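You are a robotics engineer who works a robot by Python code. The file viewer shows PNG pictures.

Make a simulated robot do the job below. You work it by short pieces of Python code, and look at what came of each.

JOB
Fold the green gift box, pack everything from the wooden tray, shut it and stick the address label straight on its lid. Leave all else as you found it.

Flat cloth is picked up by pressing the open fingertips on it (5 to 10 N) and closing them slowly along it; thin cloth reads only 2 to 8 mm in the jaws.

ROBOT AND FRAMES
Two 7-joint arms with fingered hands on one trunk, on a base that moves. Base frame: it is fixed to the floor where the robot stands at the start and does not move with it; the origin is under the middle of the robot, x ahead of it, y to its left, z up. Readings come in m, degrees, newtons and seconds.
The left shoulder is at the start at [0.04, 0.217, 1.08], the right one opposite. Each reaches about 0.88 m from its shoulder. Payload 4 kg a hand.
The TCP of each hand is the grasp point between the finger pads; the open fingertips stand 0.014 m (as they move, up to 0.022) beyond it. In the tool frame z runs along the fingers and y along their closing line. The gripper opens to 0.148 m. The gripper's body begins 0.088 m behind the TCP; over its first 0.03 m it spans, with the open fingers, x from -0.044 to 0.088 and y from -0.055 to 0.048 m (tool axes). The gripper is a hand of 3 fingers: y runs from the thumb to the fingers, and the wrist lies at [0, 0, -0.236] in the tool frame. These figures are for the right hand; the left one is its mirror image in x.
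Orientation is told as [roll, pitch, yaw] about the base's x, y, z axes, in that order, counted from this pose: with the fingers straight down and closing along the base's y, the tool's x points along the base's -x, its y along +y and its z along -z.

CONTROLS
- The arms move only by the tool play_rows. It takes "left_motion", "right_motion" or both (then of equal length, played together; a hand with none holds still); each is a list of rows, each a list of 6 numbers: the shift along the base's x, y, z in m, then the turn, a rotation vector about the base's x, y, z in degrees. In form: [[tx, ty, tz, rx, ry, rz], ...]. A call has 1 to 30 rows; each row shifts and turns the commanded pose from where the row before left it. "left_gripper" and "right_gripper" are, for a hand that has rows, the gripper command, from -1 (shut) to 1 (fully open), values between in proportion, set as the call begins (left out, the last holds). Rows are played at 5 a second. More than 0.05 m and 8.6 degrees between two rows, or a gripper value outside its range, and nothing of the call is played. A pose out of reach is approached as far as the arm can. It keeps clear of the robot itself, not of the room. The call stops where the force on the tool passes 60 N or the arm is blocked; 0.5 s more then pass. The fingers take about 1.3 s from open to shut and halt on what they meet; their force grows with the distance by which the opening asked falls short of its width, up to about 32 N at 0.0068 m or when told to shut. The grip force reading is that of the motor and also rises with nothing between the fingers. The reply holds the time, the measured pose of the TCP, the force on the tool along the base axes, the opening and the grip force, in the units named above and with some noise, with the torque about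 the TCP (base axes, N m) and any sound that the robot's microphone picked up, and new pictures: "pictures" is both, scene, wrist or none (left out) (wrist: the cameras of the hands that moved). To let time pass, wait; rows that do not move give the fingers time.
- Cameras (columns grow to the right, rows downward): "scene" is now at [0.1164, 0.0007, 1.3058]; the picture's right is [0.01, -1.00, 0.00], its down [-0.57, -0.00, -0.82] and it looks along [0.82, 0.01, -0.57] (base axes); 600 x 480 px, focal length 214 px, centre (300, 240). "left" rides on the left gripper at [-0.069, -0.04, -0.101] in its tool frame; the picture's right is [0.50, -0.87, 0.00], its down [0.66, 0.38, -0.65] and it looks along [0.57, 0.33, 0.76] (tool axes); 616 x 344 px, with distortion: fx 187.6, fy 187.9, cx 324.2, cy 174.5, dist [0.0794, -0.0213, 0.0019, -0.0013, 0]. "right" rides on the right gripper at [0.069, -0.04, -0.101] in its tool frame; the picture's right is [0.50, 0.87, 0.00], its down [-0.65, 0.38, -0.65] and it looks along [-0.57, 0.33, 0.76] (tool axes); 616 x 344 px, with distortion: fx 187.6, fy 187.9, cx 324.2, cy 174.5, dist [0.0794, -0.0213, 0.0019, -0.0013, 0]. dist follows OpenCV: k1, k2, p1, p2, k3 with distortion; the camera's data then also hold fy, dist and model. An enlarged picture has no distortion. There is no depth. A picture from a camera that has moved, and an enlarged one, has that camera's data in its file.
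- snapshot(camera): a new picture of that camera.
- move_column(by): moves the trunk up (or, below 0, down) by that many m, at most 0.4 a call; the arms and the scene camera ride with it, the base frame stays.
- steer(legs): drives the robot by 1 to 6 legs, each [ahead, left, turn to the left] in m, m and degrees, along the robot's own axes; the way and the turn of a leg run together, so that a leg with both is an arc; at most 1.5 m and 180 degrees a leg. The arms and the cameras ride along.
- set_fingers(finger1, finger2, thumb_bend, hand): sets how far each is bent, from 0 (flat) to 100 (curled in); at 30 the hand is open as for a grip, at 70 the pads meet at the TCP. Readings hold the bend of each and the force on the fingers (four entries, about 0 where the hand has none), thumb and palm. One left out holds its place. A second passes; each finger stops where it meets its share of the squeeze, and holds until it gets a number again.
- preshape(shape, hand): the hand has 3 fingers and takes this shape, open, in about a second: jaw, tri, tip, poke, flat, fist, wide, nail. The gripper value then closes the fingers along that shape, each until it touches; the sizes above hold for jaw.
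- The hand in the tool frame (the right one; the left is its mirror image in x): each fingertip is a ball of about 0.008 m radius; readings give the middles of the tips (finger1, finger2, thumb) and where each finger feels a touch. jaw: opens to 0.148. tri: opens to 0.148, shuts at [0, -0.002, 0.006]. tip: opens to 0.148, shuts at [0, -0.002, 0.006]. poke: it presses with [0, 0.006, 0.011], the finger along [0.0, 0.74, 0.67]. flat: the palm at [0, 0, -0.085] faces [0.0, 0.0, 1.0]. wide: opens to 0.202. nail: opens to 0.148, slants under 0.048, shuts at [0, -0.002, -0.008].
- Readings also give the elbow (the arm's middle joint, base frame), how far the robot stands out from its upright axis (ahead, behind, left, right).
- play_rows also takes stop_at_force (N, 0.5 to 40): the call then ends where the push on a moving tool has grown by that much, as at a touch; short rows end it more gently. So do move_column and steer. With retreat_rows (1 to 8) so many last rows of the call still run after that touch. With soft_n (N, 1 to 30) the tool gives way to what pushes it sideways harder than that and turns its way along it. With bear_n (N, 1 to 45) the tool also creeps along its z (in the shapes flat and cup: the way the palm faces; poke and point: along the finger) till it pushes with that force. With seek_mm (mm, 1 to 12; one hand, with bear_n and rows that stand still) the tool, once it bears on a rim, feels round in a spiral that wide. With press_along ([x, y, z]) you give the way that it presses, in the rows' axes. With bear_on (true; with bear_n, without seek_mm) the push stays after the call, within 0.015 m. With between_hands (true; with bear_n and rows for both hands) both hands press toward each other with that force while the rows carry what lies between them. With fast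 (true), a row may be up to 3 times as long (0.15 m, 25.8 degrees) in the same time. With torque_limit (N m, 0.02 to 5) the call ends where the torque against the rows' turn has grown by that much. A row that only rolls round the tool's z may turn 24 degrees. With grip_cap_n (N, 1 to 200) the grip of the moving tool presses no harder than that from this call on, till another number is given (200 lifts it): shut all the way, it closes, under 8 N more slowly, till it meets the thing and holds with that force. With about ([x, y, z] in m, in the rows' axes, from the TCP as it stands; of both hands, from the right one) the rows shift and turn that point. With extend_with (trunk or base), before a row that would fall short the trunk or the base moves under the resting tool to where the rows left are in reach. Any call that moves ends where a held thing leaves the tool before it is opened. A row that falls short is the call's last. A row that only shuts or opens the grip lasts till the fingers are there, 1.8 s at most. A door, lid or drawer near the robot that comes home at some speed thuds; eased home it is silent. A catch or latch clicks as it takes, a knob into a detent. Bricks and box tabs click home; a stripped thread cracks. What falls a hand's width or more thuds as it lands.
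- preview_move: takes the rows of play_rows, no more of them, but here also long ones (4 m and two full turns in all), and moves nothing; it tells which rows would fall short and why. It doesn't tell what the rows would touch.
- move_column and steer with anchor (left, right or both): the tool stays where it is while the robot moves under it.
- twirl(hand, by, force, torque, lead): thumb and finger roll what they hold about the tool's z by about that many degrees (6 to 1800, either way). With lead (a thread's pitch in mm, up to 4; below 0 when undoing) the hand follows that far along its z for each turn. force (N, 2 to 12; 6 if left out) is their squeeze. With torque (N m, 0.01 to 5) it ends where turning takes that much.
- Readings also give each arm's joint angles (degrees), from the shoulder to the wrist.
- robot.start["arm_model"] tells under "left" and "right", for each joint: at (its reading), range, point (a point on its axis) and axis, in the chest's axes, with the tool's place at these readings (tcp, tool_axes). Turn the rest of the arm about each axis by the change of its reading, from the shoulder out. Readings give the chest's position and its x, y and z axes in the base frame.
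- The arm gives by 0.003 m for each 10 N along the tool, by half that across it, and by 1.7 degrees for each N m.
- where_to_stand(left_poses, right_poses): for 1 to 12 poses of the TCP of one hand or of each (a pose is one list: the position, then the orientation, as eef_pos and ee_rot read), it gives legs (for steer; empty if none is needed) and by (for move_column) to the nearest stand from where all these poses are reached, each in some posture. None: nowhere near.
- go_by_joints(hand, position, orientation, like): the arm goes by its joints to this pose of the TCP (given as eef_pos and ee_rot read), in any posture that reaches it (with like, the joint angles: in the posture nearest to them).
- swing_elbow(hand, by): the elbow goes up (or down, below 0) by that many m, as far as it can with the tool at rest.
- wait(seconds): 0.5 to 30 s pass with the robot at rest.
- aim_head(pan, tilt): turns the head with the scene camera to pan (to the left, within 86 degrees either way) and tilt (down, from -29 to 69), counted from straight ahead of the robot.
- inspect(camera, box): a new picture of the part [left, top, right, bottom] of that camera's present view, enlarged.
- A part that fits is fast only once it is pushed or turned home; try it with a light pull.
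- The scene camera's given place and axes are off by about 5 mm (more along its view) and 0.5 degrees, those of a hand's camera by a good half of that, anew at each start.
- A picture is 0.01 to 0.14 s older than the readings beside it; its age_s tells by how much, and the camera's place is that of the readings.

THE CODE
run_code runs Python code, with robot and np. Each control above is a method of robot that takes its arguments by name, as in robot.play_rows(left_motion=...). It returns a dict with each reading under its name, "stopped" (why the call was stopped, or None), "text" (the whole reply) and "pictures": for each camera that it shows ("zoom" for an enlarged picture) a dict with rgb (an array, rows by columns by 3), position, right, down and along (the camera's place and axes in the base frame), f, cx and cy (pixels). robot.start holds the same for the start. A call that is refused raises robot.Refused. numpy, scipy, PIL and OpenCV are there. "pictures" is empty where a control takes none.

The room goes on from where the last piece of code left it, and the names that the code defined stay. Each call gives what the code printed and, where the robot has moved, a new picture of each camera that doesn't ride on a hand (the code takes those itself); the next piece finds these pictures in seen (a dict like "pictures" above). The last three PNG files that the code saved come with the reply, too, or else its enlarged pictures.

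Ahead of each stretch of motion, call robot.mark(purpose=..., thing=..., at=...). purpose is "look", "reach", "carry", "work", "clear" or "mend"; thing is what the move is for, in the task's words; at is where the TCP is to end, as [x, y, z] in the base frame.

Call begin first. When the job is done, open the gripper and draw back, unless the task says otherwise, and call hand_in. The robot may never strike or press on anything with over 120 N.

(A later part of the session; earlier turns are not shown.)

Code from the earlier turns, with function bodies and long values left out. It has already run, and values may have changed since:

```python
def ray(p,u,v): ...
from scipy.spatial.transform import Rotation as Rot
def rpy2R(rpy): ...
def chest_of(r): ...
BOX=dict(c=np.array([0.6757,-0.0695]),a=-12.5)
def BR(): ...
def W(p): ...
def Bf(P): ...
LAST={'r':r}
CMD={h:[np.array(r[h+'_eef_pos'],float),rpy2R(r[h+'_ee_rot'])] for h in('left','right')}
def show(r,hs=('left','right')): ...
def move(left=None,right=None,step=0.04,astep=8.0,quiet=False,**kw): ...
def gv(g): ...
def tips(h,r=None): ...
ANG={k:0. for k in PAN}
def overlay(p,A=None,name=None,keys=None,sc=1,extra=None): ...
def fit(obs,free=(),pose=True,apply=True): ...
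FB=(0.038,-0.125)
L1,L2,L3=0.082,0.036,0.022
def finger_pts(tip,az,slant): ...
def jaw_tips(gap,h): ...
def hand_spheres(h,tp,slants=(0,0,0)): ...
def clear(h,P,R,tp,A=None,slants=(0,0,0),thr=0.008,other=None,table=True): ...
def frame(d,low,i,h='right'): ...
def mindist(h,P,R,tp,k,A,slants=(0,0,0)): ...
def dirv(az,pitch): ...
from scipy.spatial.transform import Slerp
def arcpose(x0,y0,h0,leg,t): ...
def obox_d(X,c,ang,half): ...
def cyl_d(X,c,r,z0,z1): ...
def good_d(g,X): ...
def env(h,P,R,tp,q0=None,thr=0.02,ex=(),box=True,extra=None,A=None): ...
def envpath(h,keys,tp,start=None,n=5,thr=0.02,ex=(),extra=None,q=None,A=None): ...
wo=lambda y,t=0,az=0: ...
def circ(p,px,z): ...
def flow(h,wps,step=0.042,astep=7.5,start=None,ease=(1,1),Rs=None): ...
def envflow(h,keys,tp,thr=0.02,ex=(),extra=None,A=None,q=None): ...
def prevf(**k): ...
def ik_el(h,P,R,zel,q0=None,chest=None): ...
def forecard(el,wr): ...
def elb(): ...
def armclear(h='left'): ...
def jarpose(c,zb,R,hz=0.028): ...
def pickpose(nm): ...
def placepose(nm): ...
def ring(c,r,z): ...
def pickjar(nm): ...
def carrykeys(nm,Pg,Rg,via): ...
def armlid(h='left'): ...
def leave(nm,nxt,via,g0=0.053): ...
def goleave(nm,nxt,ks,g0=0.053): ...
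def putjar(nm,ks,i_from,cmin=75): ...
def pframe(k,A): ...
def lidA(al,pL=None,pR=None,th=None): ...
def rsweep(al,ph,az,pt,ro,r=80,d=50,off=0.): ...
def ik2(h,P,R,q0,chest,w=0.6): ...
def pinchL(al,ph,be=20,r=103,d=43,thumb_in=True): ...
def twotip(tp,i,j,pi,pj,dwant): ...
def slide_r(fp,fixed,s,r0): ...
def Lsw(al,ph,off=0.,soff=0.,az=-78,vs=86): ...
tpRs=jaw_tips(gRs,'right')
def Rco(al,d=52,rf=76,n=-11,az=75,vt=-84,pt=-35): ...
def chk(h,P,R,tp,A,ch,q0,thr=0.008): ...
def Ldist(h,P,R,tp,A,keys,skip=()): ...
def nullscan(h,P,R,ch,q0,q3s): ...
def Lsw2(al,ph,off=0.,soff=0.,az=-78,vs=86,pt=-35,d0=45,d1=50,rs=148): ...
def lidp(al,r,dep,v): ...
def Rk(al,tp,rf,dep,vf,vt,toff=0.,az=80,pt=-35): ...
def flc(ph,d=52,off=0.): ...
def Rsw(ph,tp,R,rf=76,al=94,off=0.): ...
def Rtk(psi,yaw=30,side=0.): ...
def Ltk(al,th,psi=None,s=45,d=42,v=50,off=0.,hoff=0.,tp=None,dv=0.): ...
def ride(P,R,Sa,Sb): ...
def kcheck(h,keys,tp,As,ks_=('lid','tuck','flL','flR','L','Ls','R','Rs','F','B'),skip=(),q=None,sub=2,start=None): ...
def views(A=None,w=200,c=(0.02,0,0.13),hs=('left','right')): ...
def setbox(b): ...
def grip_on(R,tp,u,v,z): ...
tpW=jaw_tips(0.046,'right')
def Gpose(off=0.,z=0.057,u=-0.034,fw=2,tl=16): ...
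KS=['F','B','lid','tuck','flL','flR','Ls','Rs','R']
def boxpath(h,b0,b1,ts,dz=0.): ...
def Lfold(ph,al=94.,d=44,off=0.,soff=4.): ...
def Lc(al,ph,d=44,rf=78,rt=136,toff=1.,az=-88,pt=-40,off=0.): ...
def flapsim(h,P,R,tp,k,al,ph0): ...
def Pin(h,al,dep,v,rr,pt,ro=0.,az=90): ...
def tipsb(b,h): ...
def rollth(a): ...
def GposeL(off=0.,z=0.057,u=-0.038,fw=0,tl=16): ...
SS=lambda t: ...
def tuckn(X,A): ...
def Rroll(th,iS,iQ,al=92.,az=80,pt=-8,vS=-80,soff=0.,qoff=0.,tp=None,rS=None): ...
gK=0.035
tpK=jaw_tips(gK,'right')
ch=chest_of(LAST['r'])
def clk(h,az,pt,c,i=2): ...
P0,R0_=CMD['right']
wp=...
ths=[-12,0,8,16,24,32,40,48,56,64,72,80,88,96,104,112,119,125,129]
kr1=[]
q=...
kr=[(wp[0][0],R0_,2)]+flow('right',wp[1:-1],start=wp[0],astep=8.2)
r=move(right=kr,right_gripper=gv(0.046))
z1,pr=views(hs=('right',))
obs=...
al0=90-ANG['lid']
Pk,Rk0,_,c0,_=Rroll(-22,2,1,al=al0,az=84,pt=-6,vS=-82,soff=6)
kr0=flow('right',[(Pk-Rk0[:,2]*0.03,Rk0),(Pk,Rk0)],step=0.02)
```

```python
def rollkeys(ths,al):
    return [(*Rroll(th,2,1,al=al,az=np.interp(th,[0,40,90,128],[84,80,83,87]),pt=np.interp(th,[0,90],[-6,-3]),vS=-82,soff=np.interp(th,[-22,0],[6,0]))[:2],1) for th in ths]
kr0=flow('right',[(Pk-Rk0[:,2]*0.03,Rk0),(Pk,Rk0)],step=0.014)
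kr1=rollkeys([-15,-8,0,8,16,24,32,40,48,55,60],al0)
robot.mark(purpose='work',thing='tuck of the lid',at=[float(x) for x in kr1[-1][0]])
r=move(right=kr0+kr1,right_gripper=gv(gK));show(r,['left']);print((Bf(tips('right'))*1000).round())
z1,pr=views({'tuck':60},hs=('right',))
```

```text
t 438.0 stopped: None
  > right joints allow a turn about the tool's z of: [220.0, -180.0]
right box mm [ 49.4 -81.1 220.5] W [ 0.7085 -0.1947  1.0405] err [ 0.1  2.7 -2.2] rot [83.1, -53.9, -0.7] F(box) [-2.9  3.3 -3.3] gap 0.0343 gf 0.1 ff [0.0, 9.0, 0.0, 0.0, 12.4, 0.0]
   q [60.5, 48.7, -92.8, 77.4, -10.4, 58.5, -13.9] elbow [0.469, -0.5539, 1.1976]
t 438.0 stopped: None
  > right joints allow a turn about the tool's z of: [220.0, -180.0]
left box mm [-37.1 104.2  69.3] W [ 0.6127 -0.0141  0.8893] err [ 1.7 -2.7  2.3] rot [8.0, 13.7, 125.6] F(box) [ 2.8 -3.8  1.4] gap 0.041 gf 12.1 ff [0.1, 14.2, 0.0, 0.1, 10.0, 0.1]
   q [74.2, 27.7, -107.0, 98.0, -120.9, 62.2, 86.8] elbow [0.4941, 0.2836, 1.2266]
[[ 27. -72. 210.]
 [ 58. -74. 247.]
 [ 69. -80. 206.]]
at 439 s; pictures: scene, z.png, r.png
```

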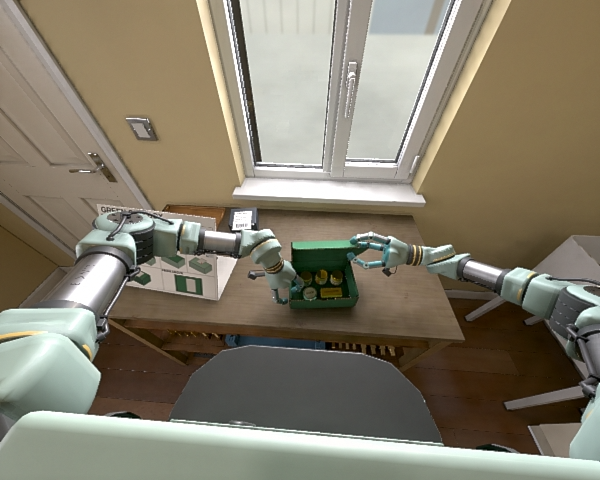

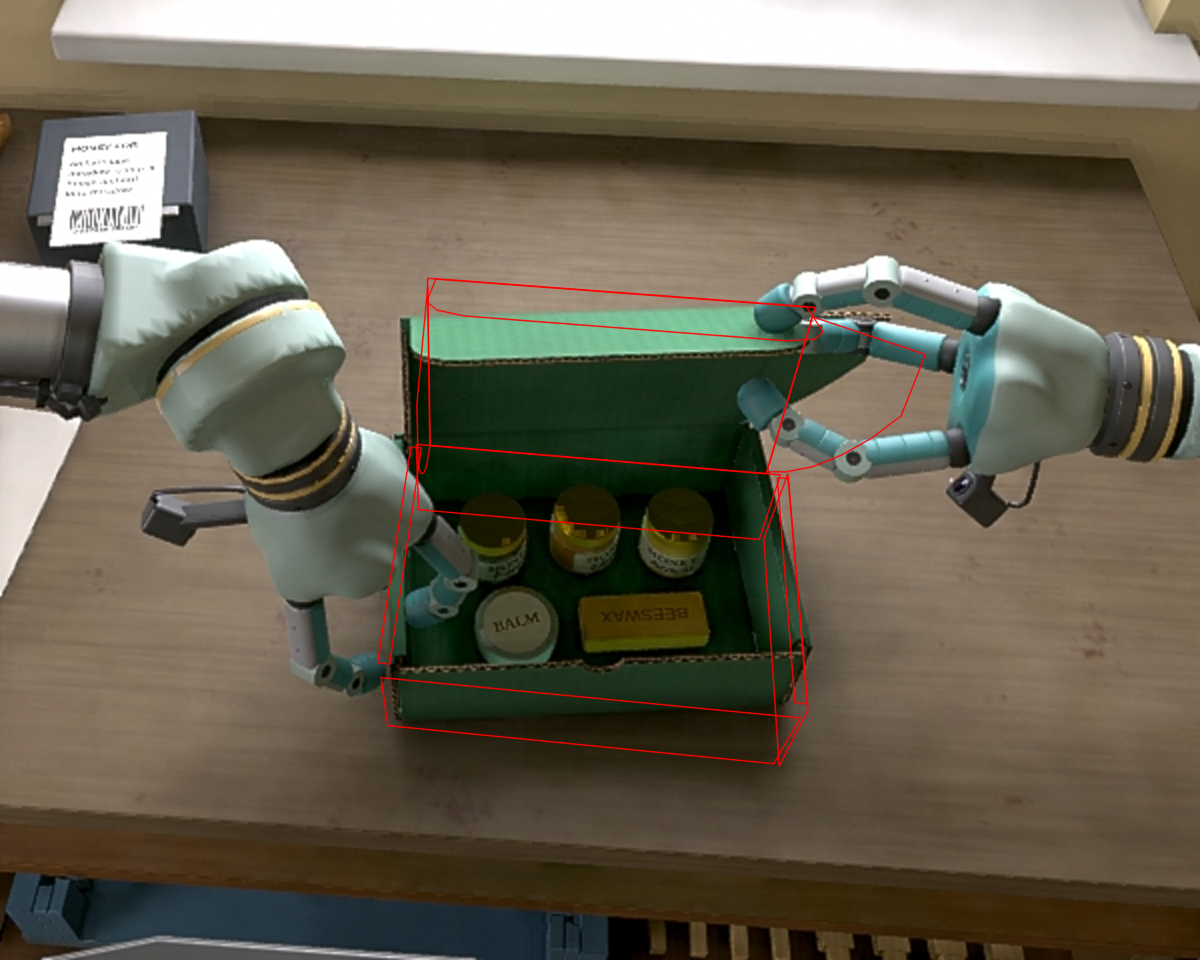

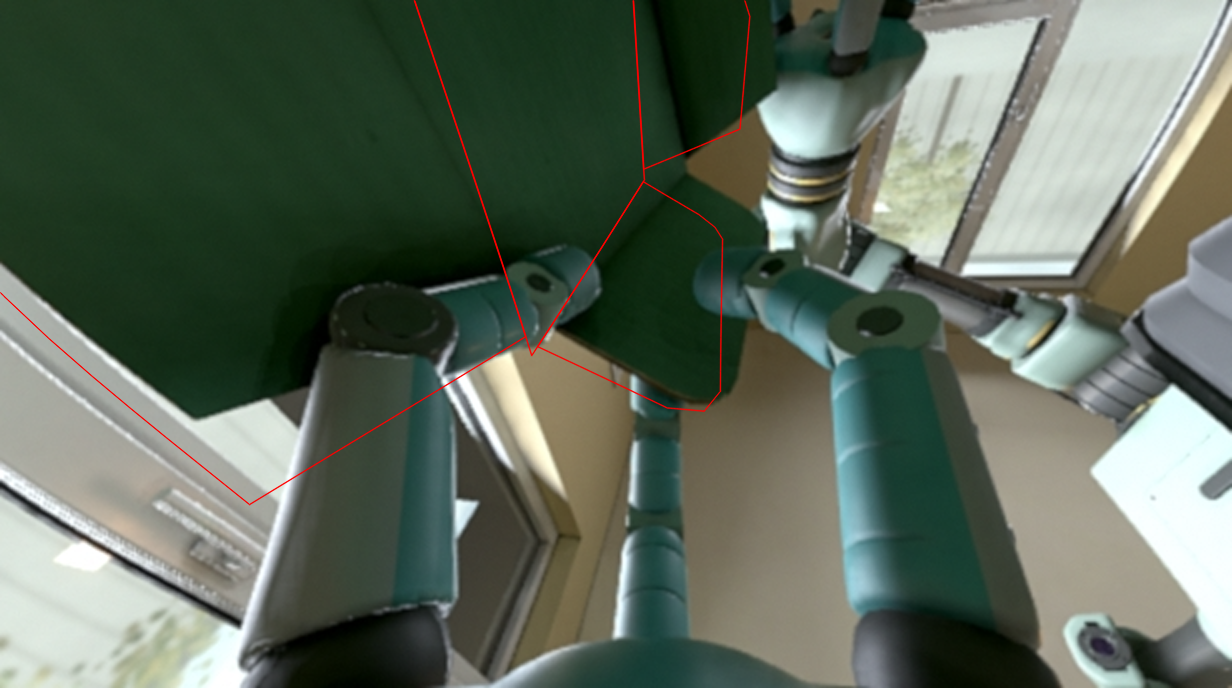

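```python
ANG['tuck']=55
obs=[(z1,'F',(-147,110.5),(400,668),2),(z1,'F',(-147,-110.5),(806,653),2),(z1,'lid',(290,102),(403,319),2),(z1,'L',(-75,113.5),(396,720),2),(z1,'R',(-75,-113.5),(785,706),2),
(z1,'tuck',(356.5,77),(445,363),2),(z1,'flR',(261.5,-166),(890,318),2),(pr,'flR',(261.5,-166),(195,417),2),(pr,'lid',(290,102),(688,172),2),(pr,'flL',(261.5,166),(776,85),2),(pr,'tuck',(290,-97.5),(556,328),2),(pr,'tuck',(336,-97.5),(700,403),2)]
fit(obs,free=('lid','tuck','flR'))
overlay(z1,None,'z.png',KS,sc=2);overlay(pr,None,'r.png',KS,sc=2)
r=LAST['r'];print(r['right_fingertips'],[ (k,r[k]) for k in r if 'touch' in k or 'torque' in k])
tpm=np.array(r['right_fingertips']);Pm,Rm=np.array(r['right_eef_pos']),rpy2R(r['right_ee_rot']);print((Bf(tips('right'))*1000).round());print(clear('right',Pm,Rm,tpm,thr=0.003))
print([np.round(tuckn(x,{})).tolist() for x in tips('right')])
```

```text
pose [ 0.6748 -0.1122] 10.11 {'lid': 12.8, 'tuck': 45.4, 'flR': -13.2} res mm [1.9 2.5 2.9 1.7 1.4 5.5 1.6 1.4 2.2 1.4 2.9 6.6]
[[0.0223, 0.0129, 0.0059], [-0.0263, 0.0097, 0.0062], [0.0002, -0.0232, 0.0053]] [('left_ft_torque', [0.21, -0.01, 0.33]), ('left_touch', [None, [0.0046, 0.0011, -0.002], [0.0044, -0.0316, 0.0091]]), ('right_ft_torque', [-0.05, 0.55, -0.19]), ('right_touch', [None, [-0.021, 0.0098, 0.0059], [-0.0053, -0.0395, -0.0108]])]
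[[ -2. -76. 210.]
 [ 28. -82. 247.]
 [ 38. -88. 206.]]
{'th3-lid': 0, 'thtip-lid': -2, 'th3-tuck': 1, 'thtip-tuck': 0, 'th1-flR': 2, 'th3-flR': 2}
[[36.0, -76.0, 30.0], [29.0, -82.0, -18.0], [-0.0, -88.0, 11.0]]
at 439 s; pictures: z.png, r.png
```

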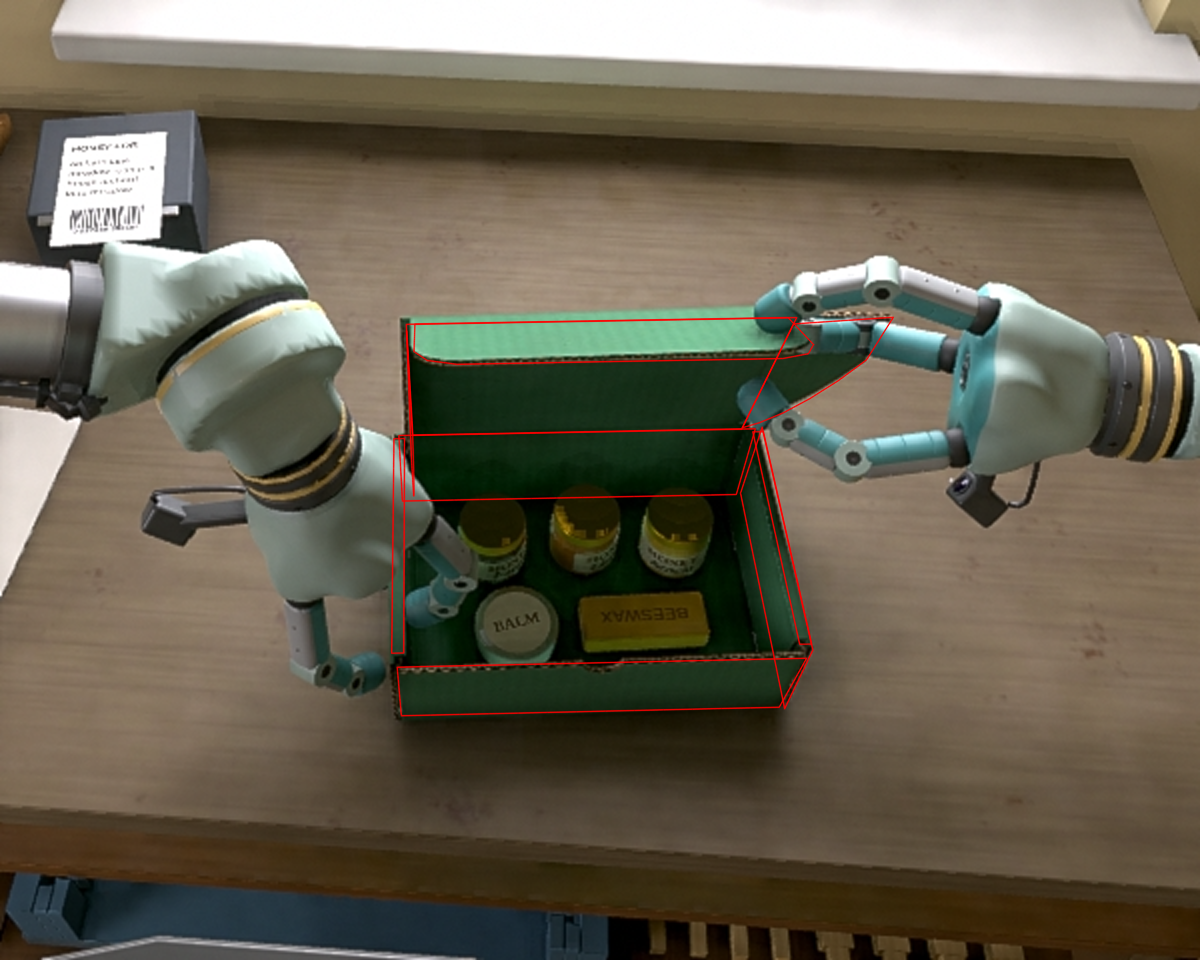

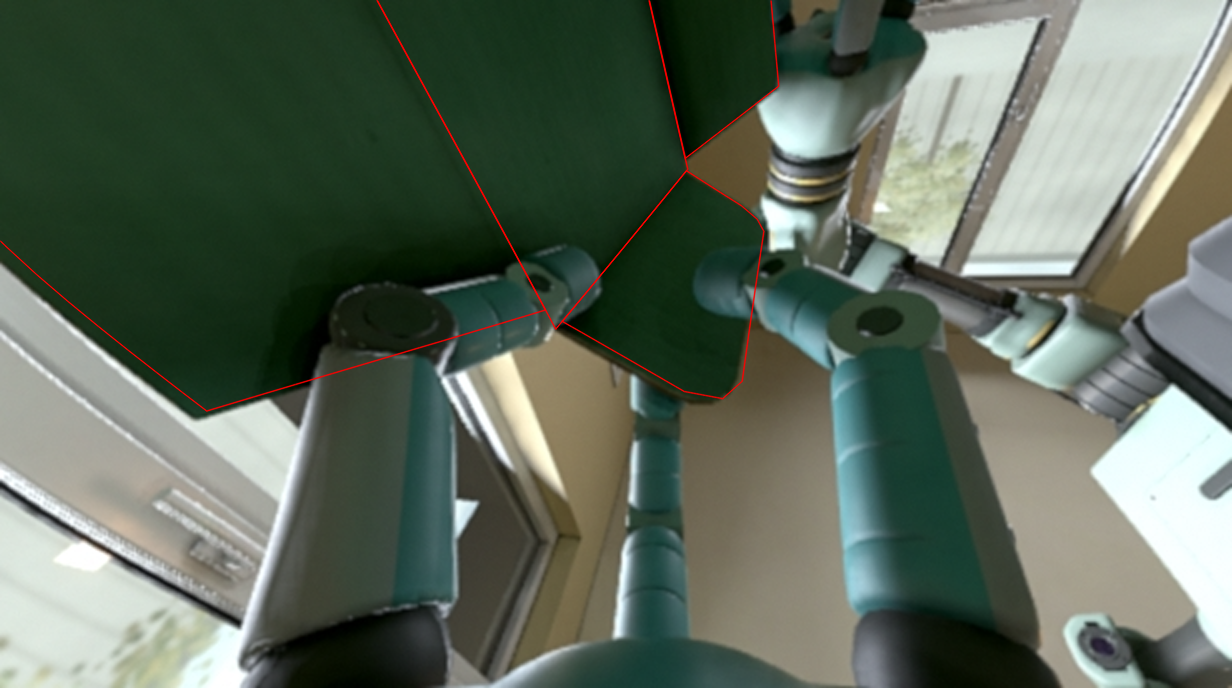

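```python
BOX_k=dict(c=np.array([0.655,-0.1163]),a=2.92);BOX_m=dict(c=BOX['c'].copy(),a=BOX['a'])
def nomkeys(ths,offs):
    b=dict(c=BOX['c'].copy(),a=BOX['a']);setbox(BOX_k);ks=rollkeys(ths,al0);ks=[(k[0]+BR()@np.array(o),k[1],1) for k,o in zip(ks,offs)];setbox(b);return ks
ths=[65,72,79,86,92,96];kr1=nomkeys(ths,[[0,0.005*t,-0.004*t] for t in (0.3,0.6,0.9,1,1,1)])
robot.mark(purpose='work',thing='tuck of the lid',at=[float(x) for x in kr1[-1][0]])
r=move(right=kr1);show(r,['left']);print((Bf(tips('right'))*1000).round(),r['right_ft_torque'],r['right_touch'])
z1,pr=views({'tuck':80},hs=('right',))
```

```text
t 440.7 stopped: None
  > right joints allow a turn about the tool's z of: [260.0, -130.0]
right box mm [ 14.7 -87.9 201.9] W [ 0.7048 -0.1961  1.0219] err [ 1.1 -1.9  0.8] rot [-64.4, -83.3, 150.9] F(box) [-1.8 -3.2  3.8] gap 0.0344 gf 0.0 ff [0.0, 4.1, 0.1, 0.0, 4.4, 0.0]
   q [54.3, 46.1, -83.7, 72.0, -20.5, 64.9, -53.9] elbow [0.4637, -0.5422, 1.1651]
t 440.7 stopped: None
  > right joints allow a turn about the tool's z of: [260.0, -130.0]
left box mm [-44.  110.1  68.2] W [ 0.6122 -0.0115  0.8882] err [ 1.2 -0.1  1.2] rot [8.1, 13.3, 126.0] F(box) [1.  2.1 1. ] gap 0.042 gf 14.9 ff [0.1, 14.1, 0.0, 0.0, 16.3, 0.0]
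   q [74.5, 27.9, -107.0, 98.2, -120.6, 62.7, 86.9] elbow [0.4921, 0.2827, 1.2274]
[[  6. -81. 178.]
 [  3. -77. 221.]
 [ 42. -89. 204.]] [0.06, 0.13, -0.2] [None, [-0.0154, 0.0128, 0.0061], [0.0025, -0.0439, -0.0123]]
at 441 s; pictures: scene, z.png, r.png
```

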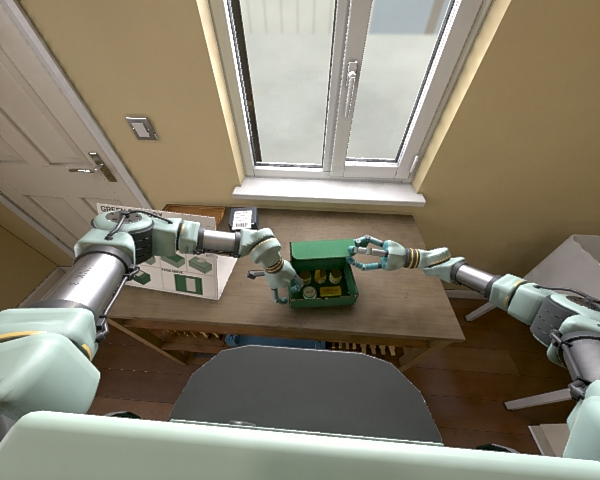

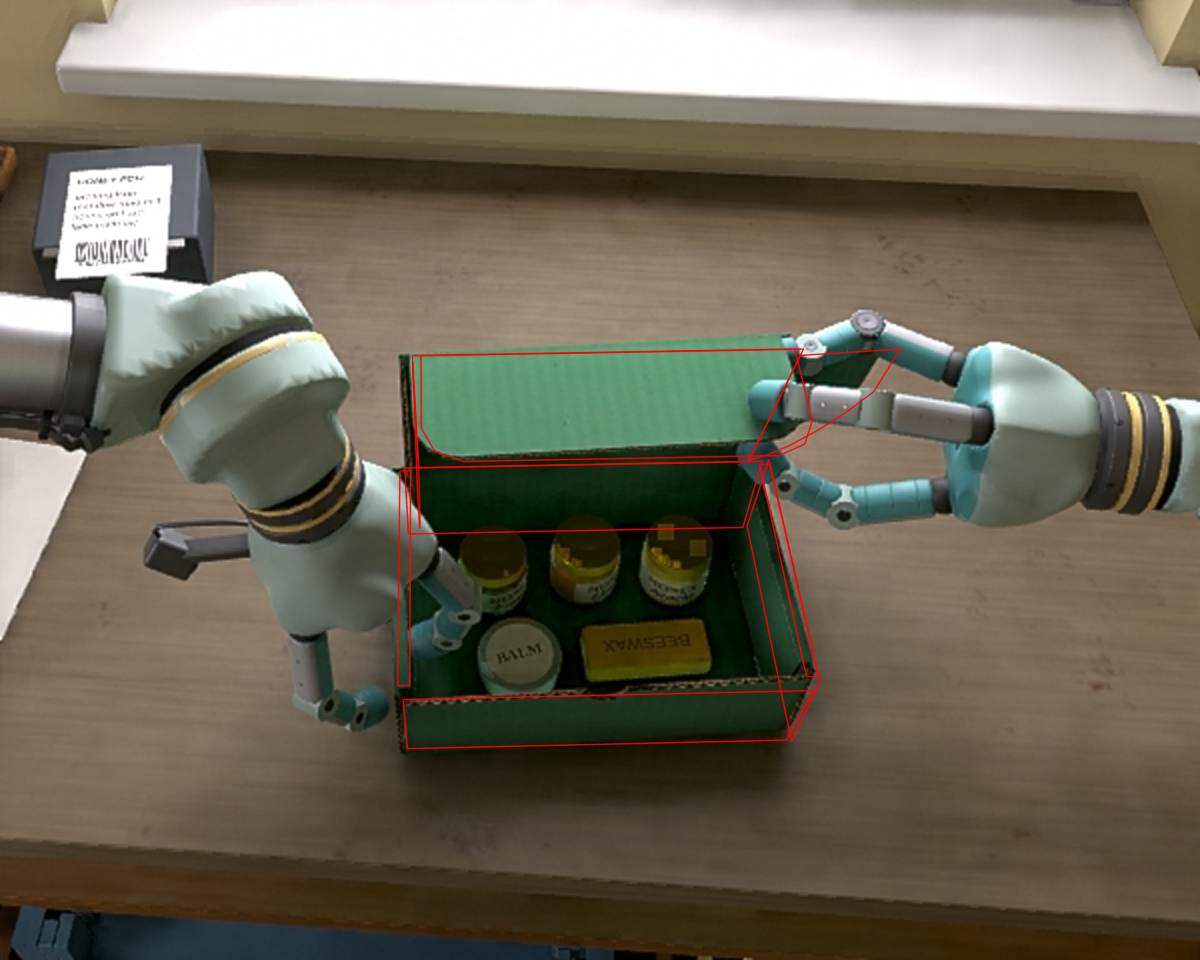

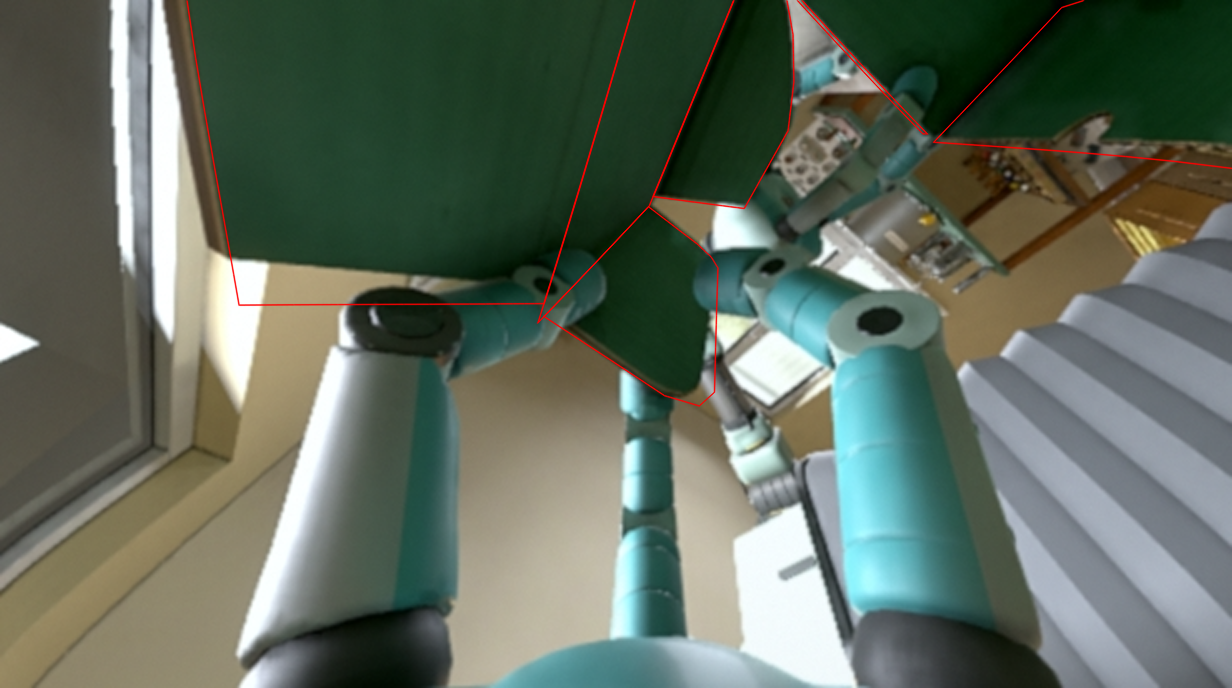

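```python
ths=[101,108,115,121,126,128];kr1=nomkeys(ths,[[0,0.005,-0.004+0.003*t] for t in (0.3,0.6,0.9,1,1,1)])
r=move(right=kr1);show(r,['left']);print((Bf(tips('right'))*1000).round(),r['right_ft_torque'],r['right_touch'])
z1,pr=views({'tuck':110},hs=('right',))
```

```text
t 442.6 stopped: None
  > right joints allow a turn about the tool's z of: [290.0, -90.0]
right box mm [ 19.2 -89.6 183.2] W [ 0.7095 -0.197   1.0032] err [ 0.5 -0.6  0.7] rot [-85.4, -52.1, 175.8] F(box) [ 0.2 -2.6  1.8] gap 0.0359 gf 0.1 ff [0.0, 4.2, 0.0, 0.0, 9.0, 0.0]
   q [50.9, 41.3, -77.1, 62.1, -31.6, 75.7, -86.1] elbow [0.4687, -0.5188, 1.1466]
t 442.6 stopped: None
  > right joints allow a turn about the tool's z of: [290.0, -90.0]
left box mm [-43.9 110.   68.2] W [ 0.6123 -0.0116  0.8882] err [ 1.3 -0.2  1.2] rot [8.1, 13.3, 126.0] F(box) [0.7 2.3 0.1] gap 0.042 gf 15.1 ff [0.0, 14.0, 0.0, 0.0, 16.5, 0.0]
   q [74.5, 27.9, -107.0, 98.3, -120.7, 62.7, 87.0] elbow [0.4921, 0.2827, 1.2274]
[[ 23. -86. 157.]
 [ -4. -79. 193.]
 [ 41. -87. 199.]] [0.15, 0.18, -0.21] [None, [-0.0168, 0.0143, 0.0063], [0.0055, -0.0434, -0.0121]]
at 443 s; pictures: scene, z.png, r.png
```

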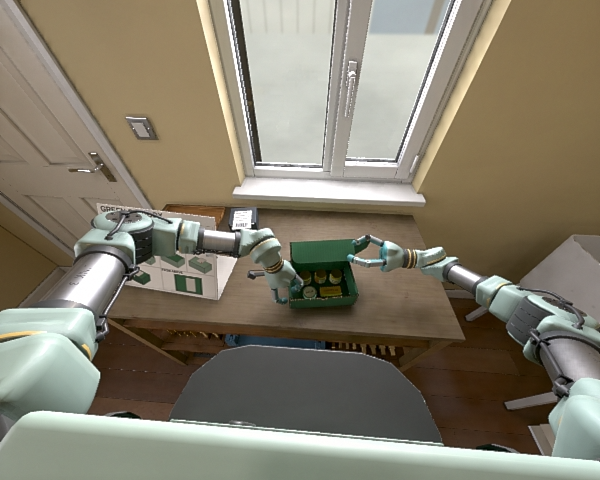

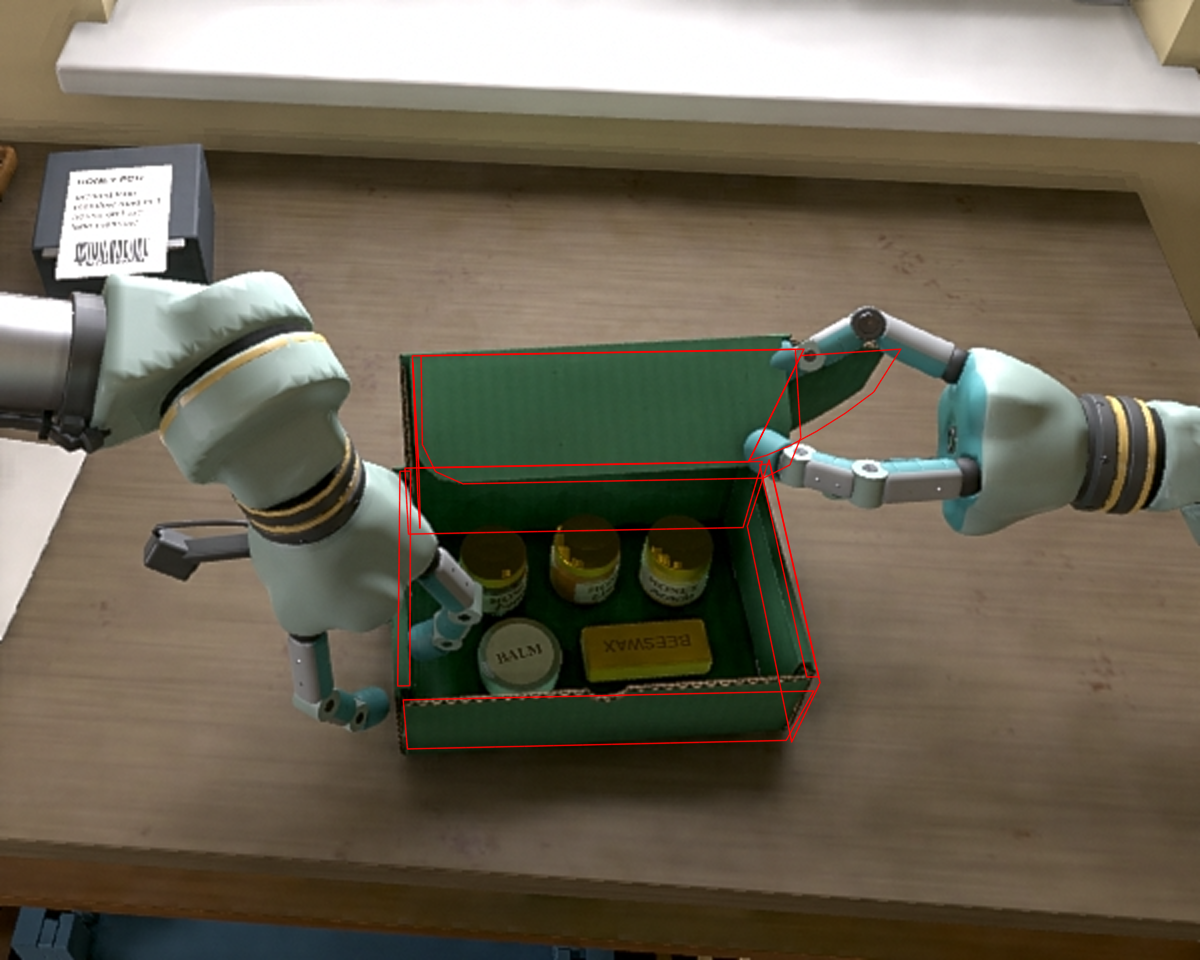

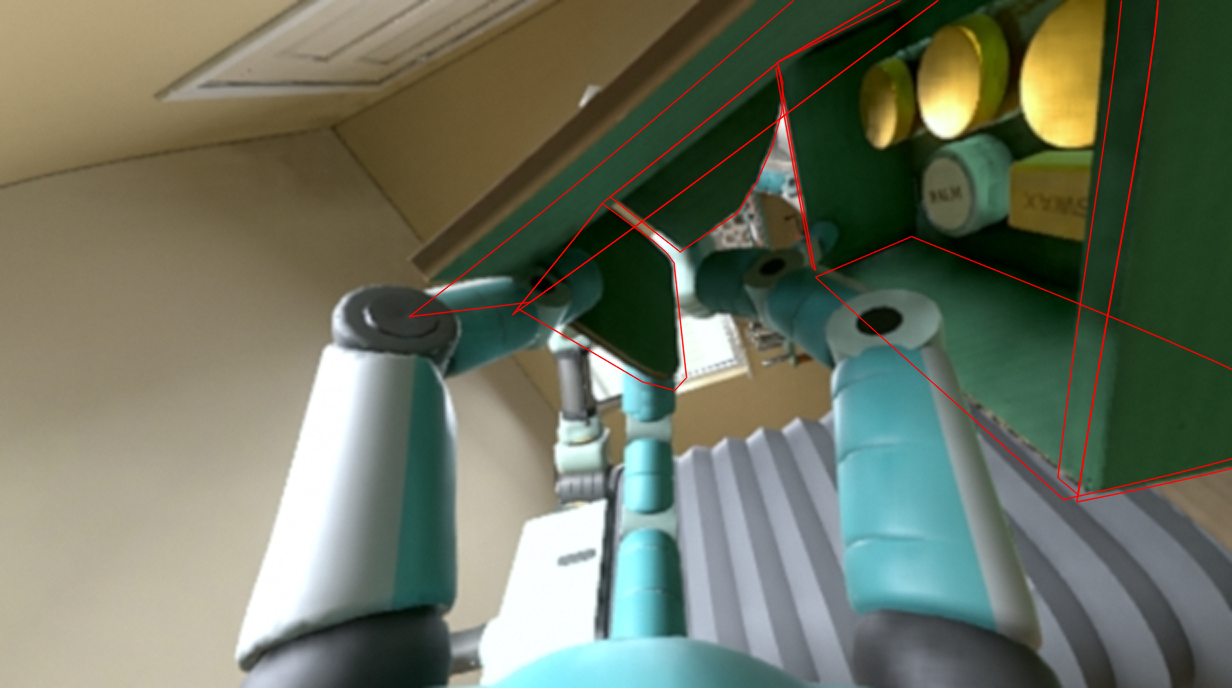

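```python
r=LAST['r'];Pm,Rm=np.array(r['right_eef_pos']),rpy2R(r['right_ee_rot']);print(L1,L2,L3,FB,r['right_fingertips'])
def jnt(p,px,az,side):
    o,d=ray(p,(px[0]+.5)/2-.5,(px[1]+.5)/2-.5);o=Rm.T@(o-Pm);d=Rm.T@d
    e=np.array([np.cos(np.radians(az)),np.sin(np.radians(az)),0]);n=np.cross(e,[0,0,1.]);n*=np.sign(n@o)
    X=o+d*(side-n@o)/(n@d);return np.round([X@e*1000,X[2]*1000],1)
for sd in (0.008,0.010):
    print('f1',jnt(pr,(772,266),30,sd),jnt(pr,(880,320),30,sd),'th',jnt(pr,(543,285),-90,sd),jnt(pr,(385,320),-90,sd))
print([np.round(np.array([x[0]/0.866,x[2]])*1000,1) for x in finger_pts(np.array(r['right_fingertips'][0]),np.radians(30),0)])
print('gap .0846: f1',jnt(pr,(862,233),30,0.009),jnt(pr,(978,311),30,0.009),'gap .046',jnt(pr,(792,258),30,0.009),jnt(pr,(903,317),30,0.009))
print([np.round(np.array([x[0]/0.866,x[2]])*1000,1) for x in finger_pts(jaw_tips(0.0846,'right')[0],np.radians(30),0)])
```

```text
0.082 0.036 0.022 (0.038, -0.125) [[0.0223, 0.0129, 0.0059], [-0.023, 0.0134, 0.0058], [-0.0002, -0.0268, 0.0058]]
f1 [ 43.8 -11.5] [ 55.8 -43.3] th [ 34.7 -13.6] [ 56.9 -44.4]
f1 [ 43.6 -14.6] [ 55.2 -45.3] th [ 34.8 -16.5] [ 56.2 -46.3]
[array([  38., -125.]), array([ 48.9, -43.7]), array([ 25.8, -16.1]), array([25.8,  5.9])]
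gap .0846: f1 [ 63.5 -16.4] [ 67.  -49.8] gap .046 [ 48.6 -13.6] [ 58.6 -45.6]
[array([  38., -125.]), array([ 66.5, -48.1]), array([ 50.3, -16. ]), array([50.3,  6. ])]
at 443 s; pictures: none, as the robot has not moved
```

```python
hand_spheres.__defaults__=((28,28,28),);d_=list(clear.__defaults__);d_[1]=(28,28,28);clear.__defaults__=tuple(d_);mindist.__defaults__=((28,28,28),)
ANG.update(lid=8,tuck=60,flR=-12);setbox(dict(c=np.array([0.668,-0.113]),a=8.))
k0=nomkeys([122,114,106],[[0,0.004,-0.002],[0,0.001,-0.002],[0,-0.005,-0.002]])
Pe,Re=k0[-1][:2];Rf=clk('right',84,-28,28)
sl=Slerp([0,1],Rot.from_matrix([Re,Rf]));SS=lambda t:sl(t).as_matrix()
kr=k0+flow('right',[(Pe+BR()@[-0.006,-0.035,0.006],Re),(Pe+BR()@[-0.004,-0.085,0.025],SS(0.25)),(W([0.085,-0.215,0.235]),SS(0.65)),(W([0.15,-0.205,0.205]),Rf)],start=(Pe,Re),step=0.028,ease=(0,1))
kcheck('right',kr[3:],tpRs,{},ks_=('flR','lid'));print([Ldist('right',k[0],k[1],tpK,{},['flR'])[0] for k in kr[3:]]);prevf(right=kr)
```

```text
0 [19, -123, 201] 3.3 thtip flR card  [53, 47, -81, 66, -26, 75, -66] 0
1 [17, -150, 209] 20.1 thtip flR card  [55, 49, -82, 64, -30, 80, -69] 0
2 [18, -176, 219] 41.4 thtip flR card  [58, 50, -83, 61, -35, 85, -74] 0
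3 [28, -191, 226] 44.7 f1tip flR card  [61, 49, -83, 57, -40, 89, -79] 0
4 [51, -205, 232] 40.8 f1tip flR card  [66, 45, -85, 47, -46, 97, -87] 0
5 [78, -214, 235] 53.1 f1tip flR card  [70, 38, -89, 31, -52, 108, -98] 0
6 [102, -216, 232] 55.1 f2tip flR card  [72, 29, -94, 12, -57, 119, -113] 4
7 [126, -213, 221] 39.9 f2tip flR card  [73, 27, -93, 11, -57, 113, -114] 13
8 [142, -208, 210] 33.7 f2tip flR card  [73, 26, -93, 11, -57, 108, -115] 18
9 [150, -205, 205] 33.8 f2tip flR card  [73, 25, -93, 11, -57, 105, -116] 21
[np.float64(6.8), np.float64(22.0), np.float64(39.1), np.float64(41.9), np.float64(38.0), np.float64(47.7), np.float64(52.3), np.float64(48.5), np.float64(50.6), np.float64(53.6)]
right hand would fall short: row 6, 7, 8 (row 6: the arm is stretched; short by 0.036 m and 10.0 degrees; no clear posture reaches the last pose from here; it does with the base 0.1 m ahead and 0.0 to the left; it does with the tool turned by [9.0, -13.0, -25.0] degrees about the base axes; with extend_with the robot looks for a place from which the rows are in reach)
at 443 s; pictures: scene
```

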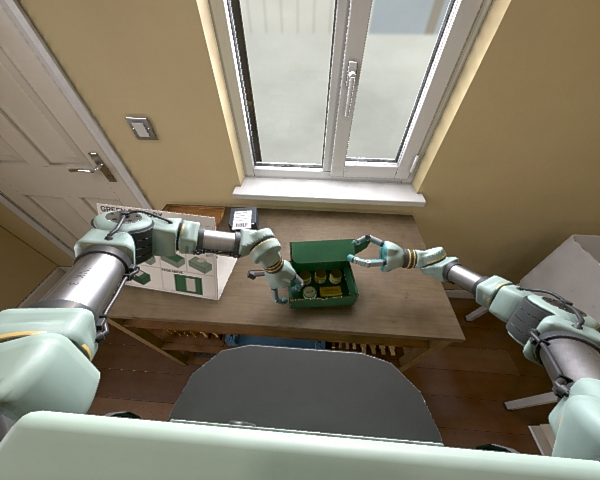

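```python
Rf=clk('right',76,-38,28);sl=Slerp([0,1],Rot.from_matrix([Re,Rf]));SS=lambda t:sl(t).as_matrix()
kr=k0+flow('right',[(Pe+BR()@[-0.008,-0.035,0.006],Re),(Pe+BR()@[-0.004,-0.075,0.025],SS(0.25)),(W([0.045,-0.185,0.24]),SS(0.7))],start=(Pe,Re),step=0.025,ease=(0,1))
prevf(right=kr);print([Ldist('right',k[0],k[1],tpK,{},['flR'])[0] for k in kr[3:]])
robot.mark(purpose='clear',thing='tuck of the lid',at=[float(x) for x in kr[-1][0]])
r=move(right=kr);show(r,['left'])
z1,pr=views(hs=('right',))
```

```text
every row is in reach
[np.float64(7.3), np.float64(19.3), np.float64(34.0), np.float64(41.7), np.float64(38.1), np.float64(35.5), np.float64(34.3), np.float64(33.9)]
t 445.3 stopped: None
  > right joints allow a turn about the tool's z of: [270.0, -110.0]
right box mm [  46.5 -185.1  239.6] W [ 0.7398 -0.2898  1.0596] err [ 1.5  0.1 -0.4] rot [-53.7, -37.5, 154.6] F(box) [-0.5 -0.4  0.2] gap 0.0352 gf 0.1 ff [0.1, 0.1, 0.0, 0.1, 0.0, 0.0]
   q [71.6, 53.6, -87.5, 71.3, -50.6, 72.4, -69.6] elbow [0.4712, -0.575, 1.2482]
t 445.3 stopped: None
  > right joints allow a turn about the tool's z of: [270.0, -110.0]
left box mm [-40.6 108.1  67.9] W [ 0.6127 -0.0116  0.8879] err [ 1.7 -0.2  0.9] rot [8.1, 13.5, 125.3] F(box) [-0.1 -0.7 -0.4] gap 0.0415 gf 10.3 ff [3.4, 9.9, 0.0, 0.0, 6.5, 0.0]
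   q [74.6, 27.9, -107.0, 98.4, -120.3, 62.6, 86.1] elbow [0.4939, 0.2822, 1.2278]
at 445 s; pictures: scene, z.png, r.png
```

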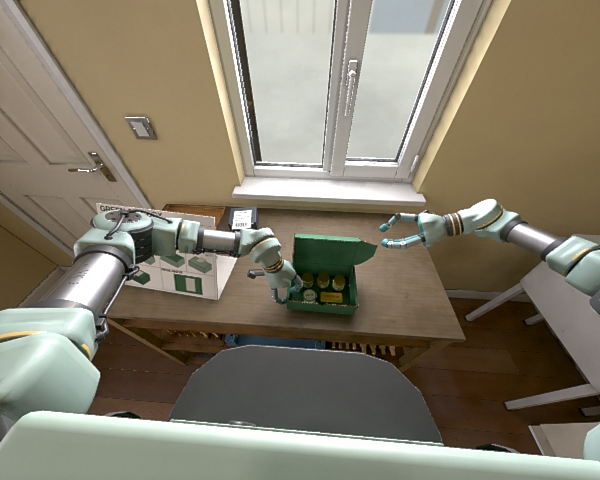

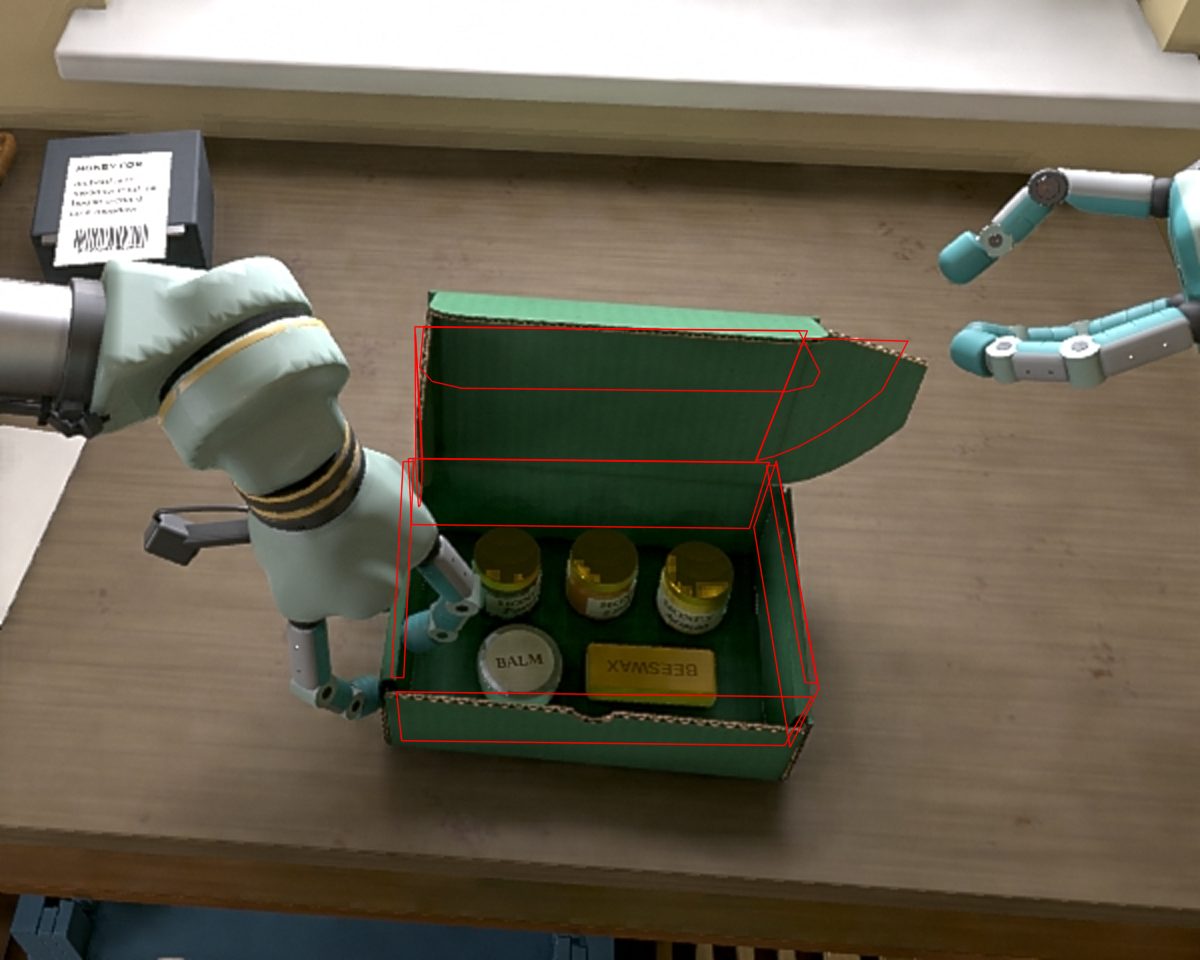

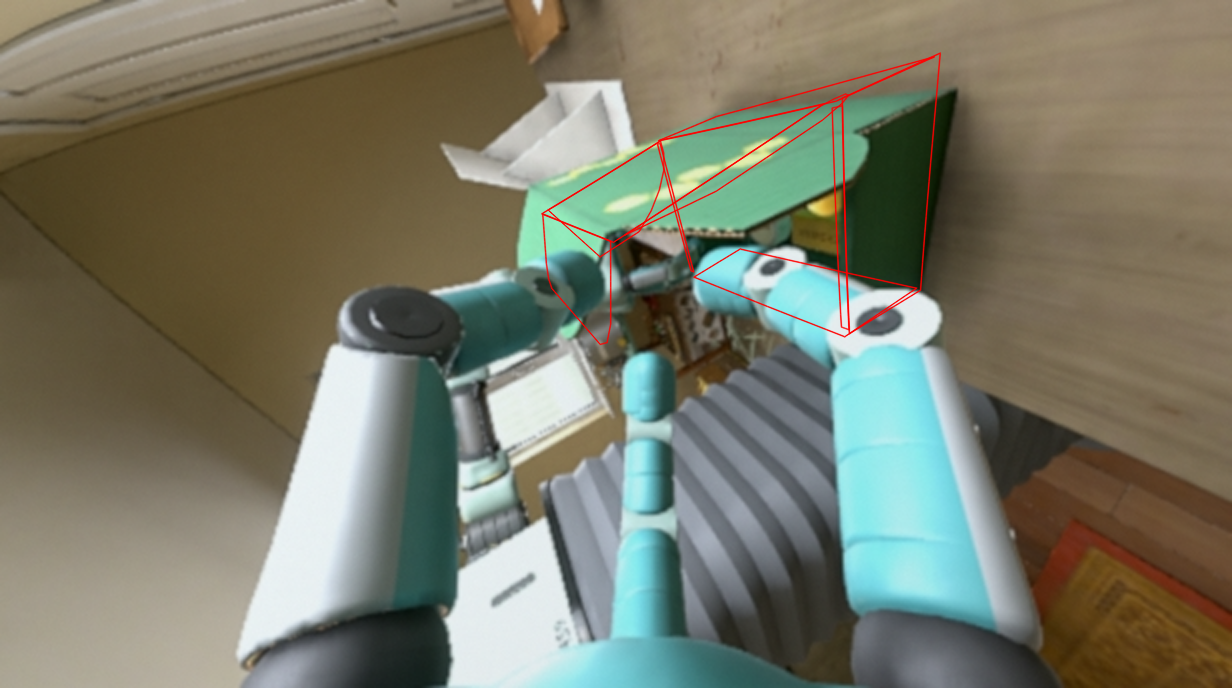

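```python
obs=[(z1,'F',(-147,110.5),(389,695),2),(z1,'F',(-147,-110.5),(806,729),2),(z1,'lid',(290,102),(430,293),2),(z1,'lid',(290,-102),(819,321),2),(z1,'L',(-75,113.5),(387,742),2),(z1,'R',(-75,-113.5),(785,779),2),
(z1,'tuck',(356.5,77),(466,318),2),(z1,'tuck',(356.5,-77),(793,340),2),(z1,'flR',(261.5,-166),(926,365),2),(z1,'flR',(210,-166),(903,427),2),(pr,'flR',(261.5,-166),(742,231),2),(pr,'B',(74,-110.5),(955,90),2),(pr,'lid',(290,102),(528,186),2)]
fit(obs,free=('lid','tuck','flR'));overlay(pr,None,'r.png',KS,sc=2)
al0=90-ANG['lid'];ch=chest_of(LAST['r'])
gF=0.07;tpF=jaw_tips(gF,'right');sF=np.linalg.norm(tpF[1]-tpF[2])
def Rfl(al,ph,d=46,rf=76,rt=134,toff=1.,az=84,pt=-35,off=0.):
    dep,v=flc(ph,d,off);f=lidp(al,rf,dep,-v);fp=lambda vt:lidp(al,rt,-10.8-toff,vt)
    dd=np.linalg.norm(fp(-v)-f);vt=-v+np.sqrt(max(sF**2-dd**2,0))*1000
    return twotip(tpF,1,2,f,fp(vt),dirv(az,pt))
q=np.array(LAST['r']['right_joint angles'])
for az in (70,82):
  for ph,rf,rt in ((95,82,124),(120,80,126),(145,74,130),(160,70,132),(170,68,134)):
    P,R=Rfl(al0,ph,rf=rf,rt=rt,az=az);print(az,ph,end=' ');q=chk('right',P,R,tpF,lidA(al0,None,ph),ch,q,thr=0.002)
```

```text
pose [ 0.6582 -0.1156] 3.31 {'lid': -2.4, 'tuck': 55.8, 'flR': -0.6} res mm [1.8 0.6 1.  1.3 0.6 0.2 1.6 0.3 1.8 1.2 1.2 5.3 1.6]
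70 95 [[97, -139, 142], [31, -109, 158], [91, -90, 198]] az 76 pt -40 {'th2-lid': 0, 'th3-lid': 1, 'thtip-lid': 1, 'th2-tuck': 1, 'f2tip-flR': 0}  q [70, 50, -92, 84, -65, 46, -63] 0
70 120 [[98, -121, 142], [32, -88, 156], [91, -74, 200]] az 71 pt -36 {'th2-lid': -1, 'th3-lid': 0, 'thtip-lid': 1, 'th2-tuck': 0, 'f2tip-flR': 0}  q [67, 50, -90, 88, -65, 37, -59] 0
70 145 [[110, -101, 148], [42, -70, 150], [91, -56, 204]] az 67 pt -31 {'th2-lid': -2, 'th3-lid': -2, 'thtip-lid': 1, 'th2-tuck': -3, 'th3-tuck': -1, 'f2tip-flR': 0}  q [62, 49, -86, 90, -65, 29, -66] 0
70 160 [[121, -89, 153], [51, -62, 146], [92, -45, 206]] az 66 pt -28 {'th2-lid': -2, 'th3-lid': -4, 'thtip-lid': 1, 'th2-tuck': -3, 'th3-tuck': -3, 'f2tip-flR': 0}  q [58, 48, -80, 88, -64, 29, -78] 0
70 170 [[128, -83, 157], [59, -59, 143], [92, -42, 208]] az 66 pt -24 {'th2-lid': -2, 'th3-lid': -4, 'thtip-lid': 1, 'th2-tuck': -3, 'th3-tuck': -4, 'f2tip-flR': 0}  q [52, 46, -74, 87, -61, 30, -89] 0
82 95 [[98, -133, 138], [31, -109, 158], [91, -90, 198]] az 82 pt -35 {'th2-lid': 1, 'th3-lid': 1, 'thtip-lid': 1, 'f2tip-flR': 0}  q [64, 47, -83, 76, -62, 56, -76] 0
82 120 [[99, -115, 138], [32, -88, 156], [91, -74, 200]] az 77 pt -31 {'th2-lid': 0, 'th3-lid': 1, 'thtip-lid': 1, 'th2-tuck': 1, 'f2tip-flR': 0}  q [61, 48, -81, 80, -60, 48, -74] 0
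82 145 [[113, -93, 143], [42, -70, 150], [91, -56, 204]] az 75 pt -27 {'th2-lid': -2, 'th3-lid': -1, 'thtip-lid': 1, 'th2-tuck': -2, 'th3-tuck': 0, 'f2tip-flR': 0}  q [56, 46, -76, 80, -58, 45, -85] 0
82 160 [[124, -80, 149], [51, -62, 146], [92, -45, 206]] az 75 pt -24 {'th2-lid': -2, 'th3-lid': -2, 'thtip-lid': 1, 'th2-tuck': -2, 'th3-tuck': -1, 'f2tip-flR': 0}  q [54, 43, -72, 77, -58, 47, -97] 0
82 170 [[131, -74, 153], [59, -59, 143], [92, -42, 208]] az 75 pt -21 {'th2-lid': -2, 'th3-lid': -3, 'thtip-lid': 1, 'th2-tuck': -3, 'th3-tuck': -2, 'f2tip-flR': 0}  q [51, 42, -68, 74, -56, 49, -107] 0
at 445 s; pictures: r.png
```

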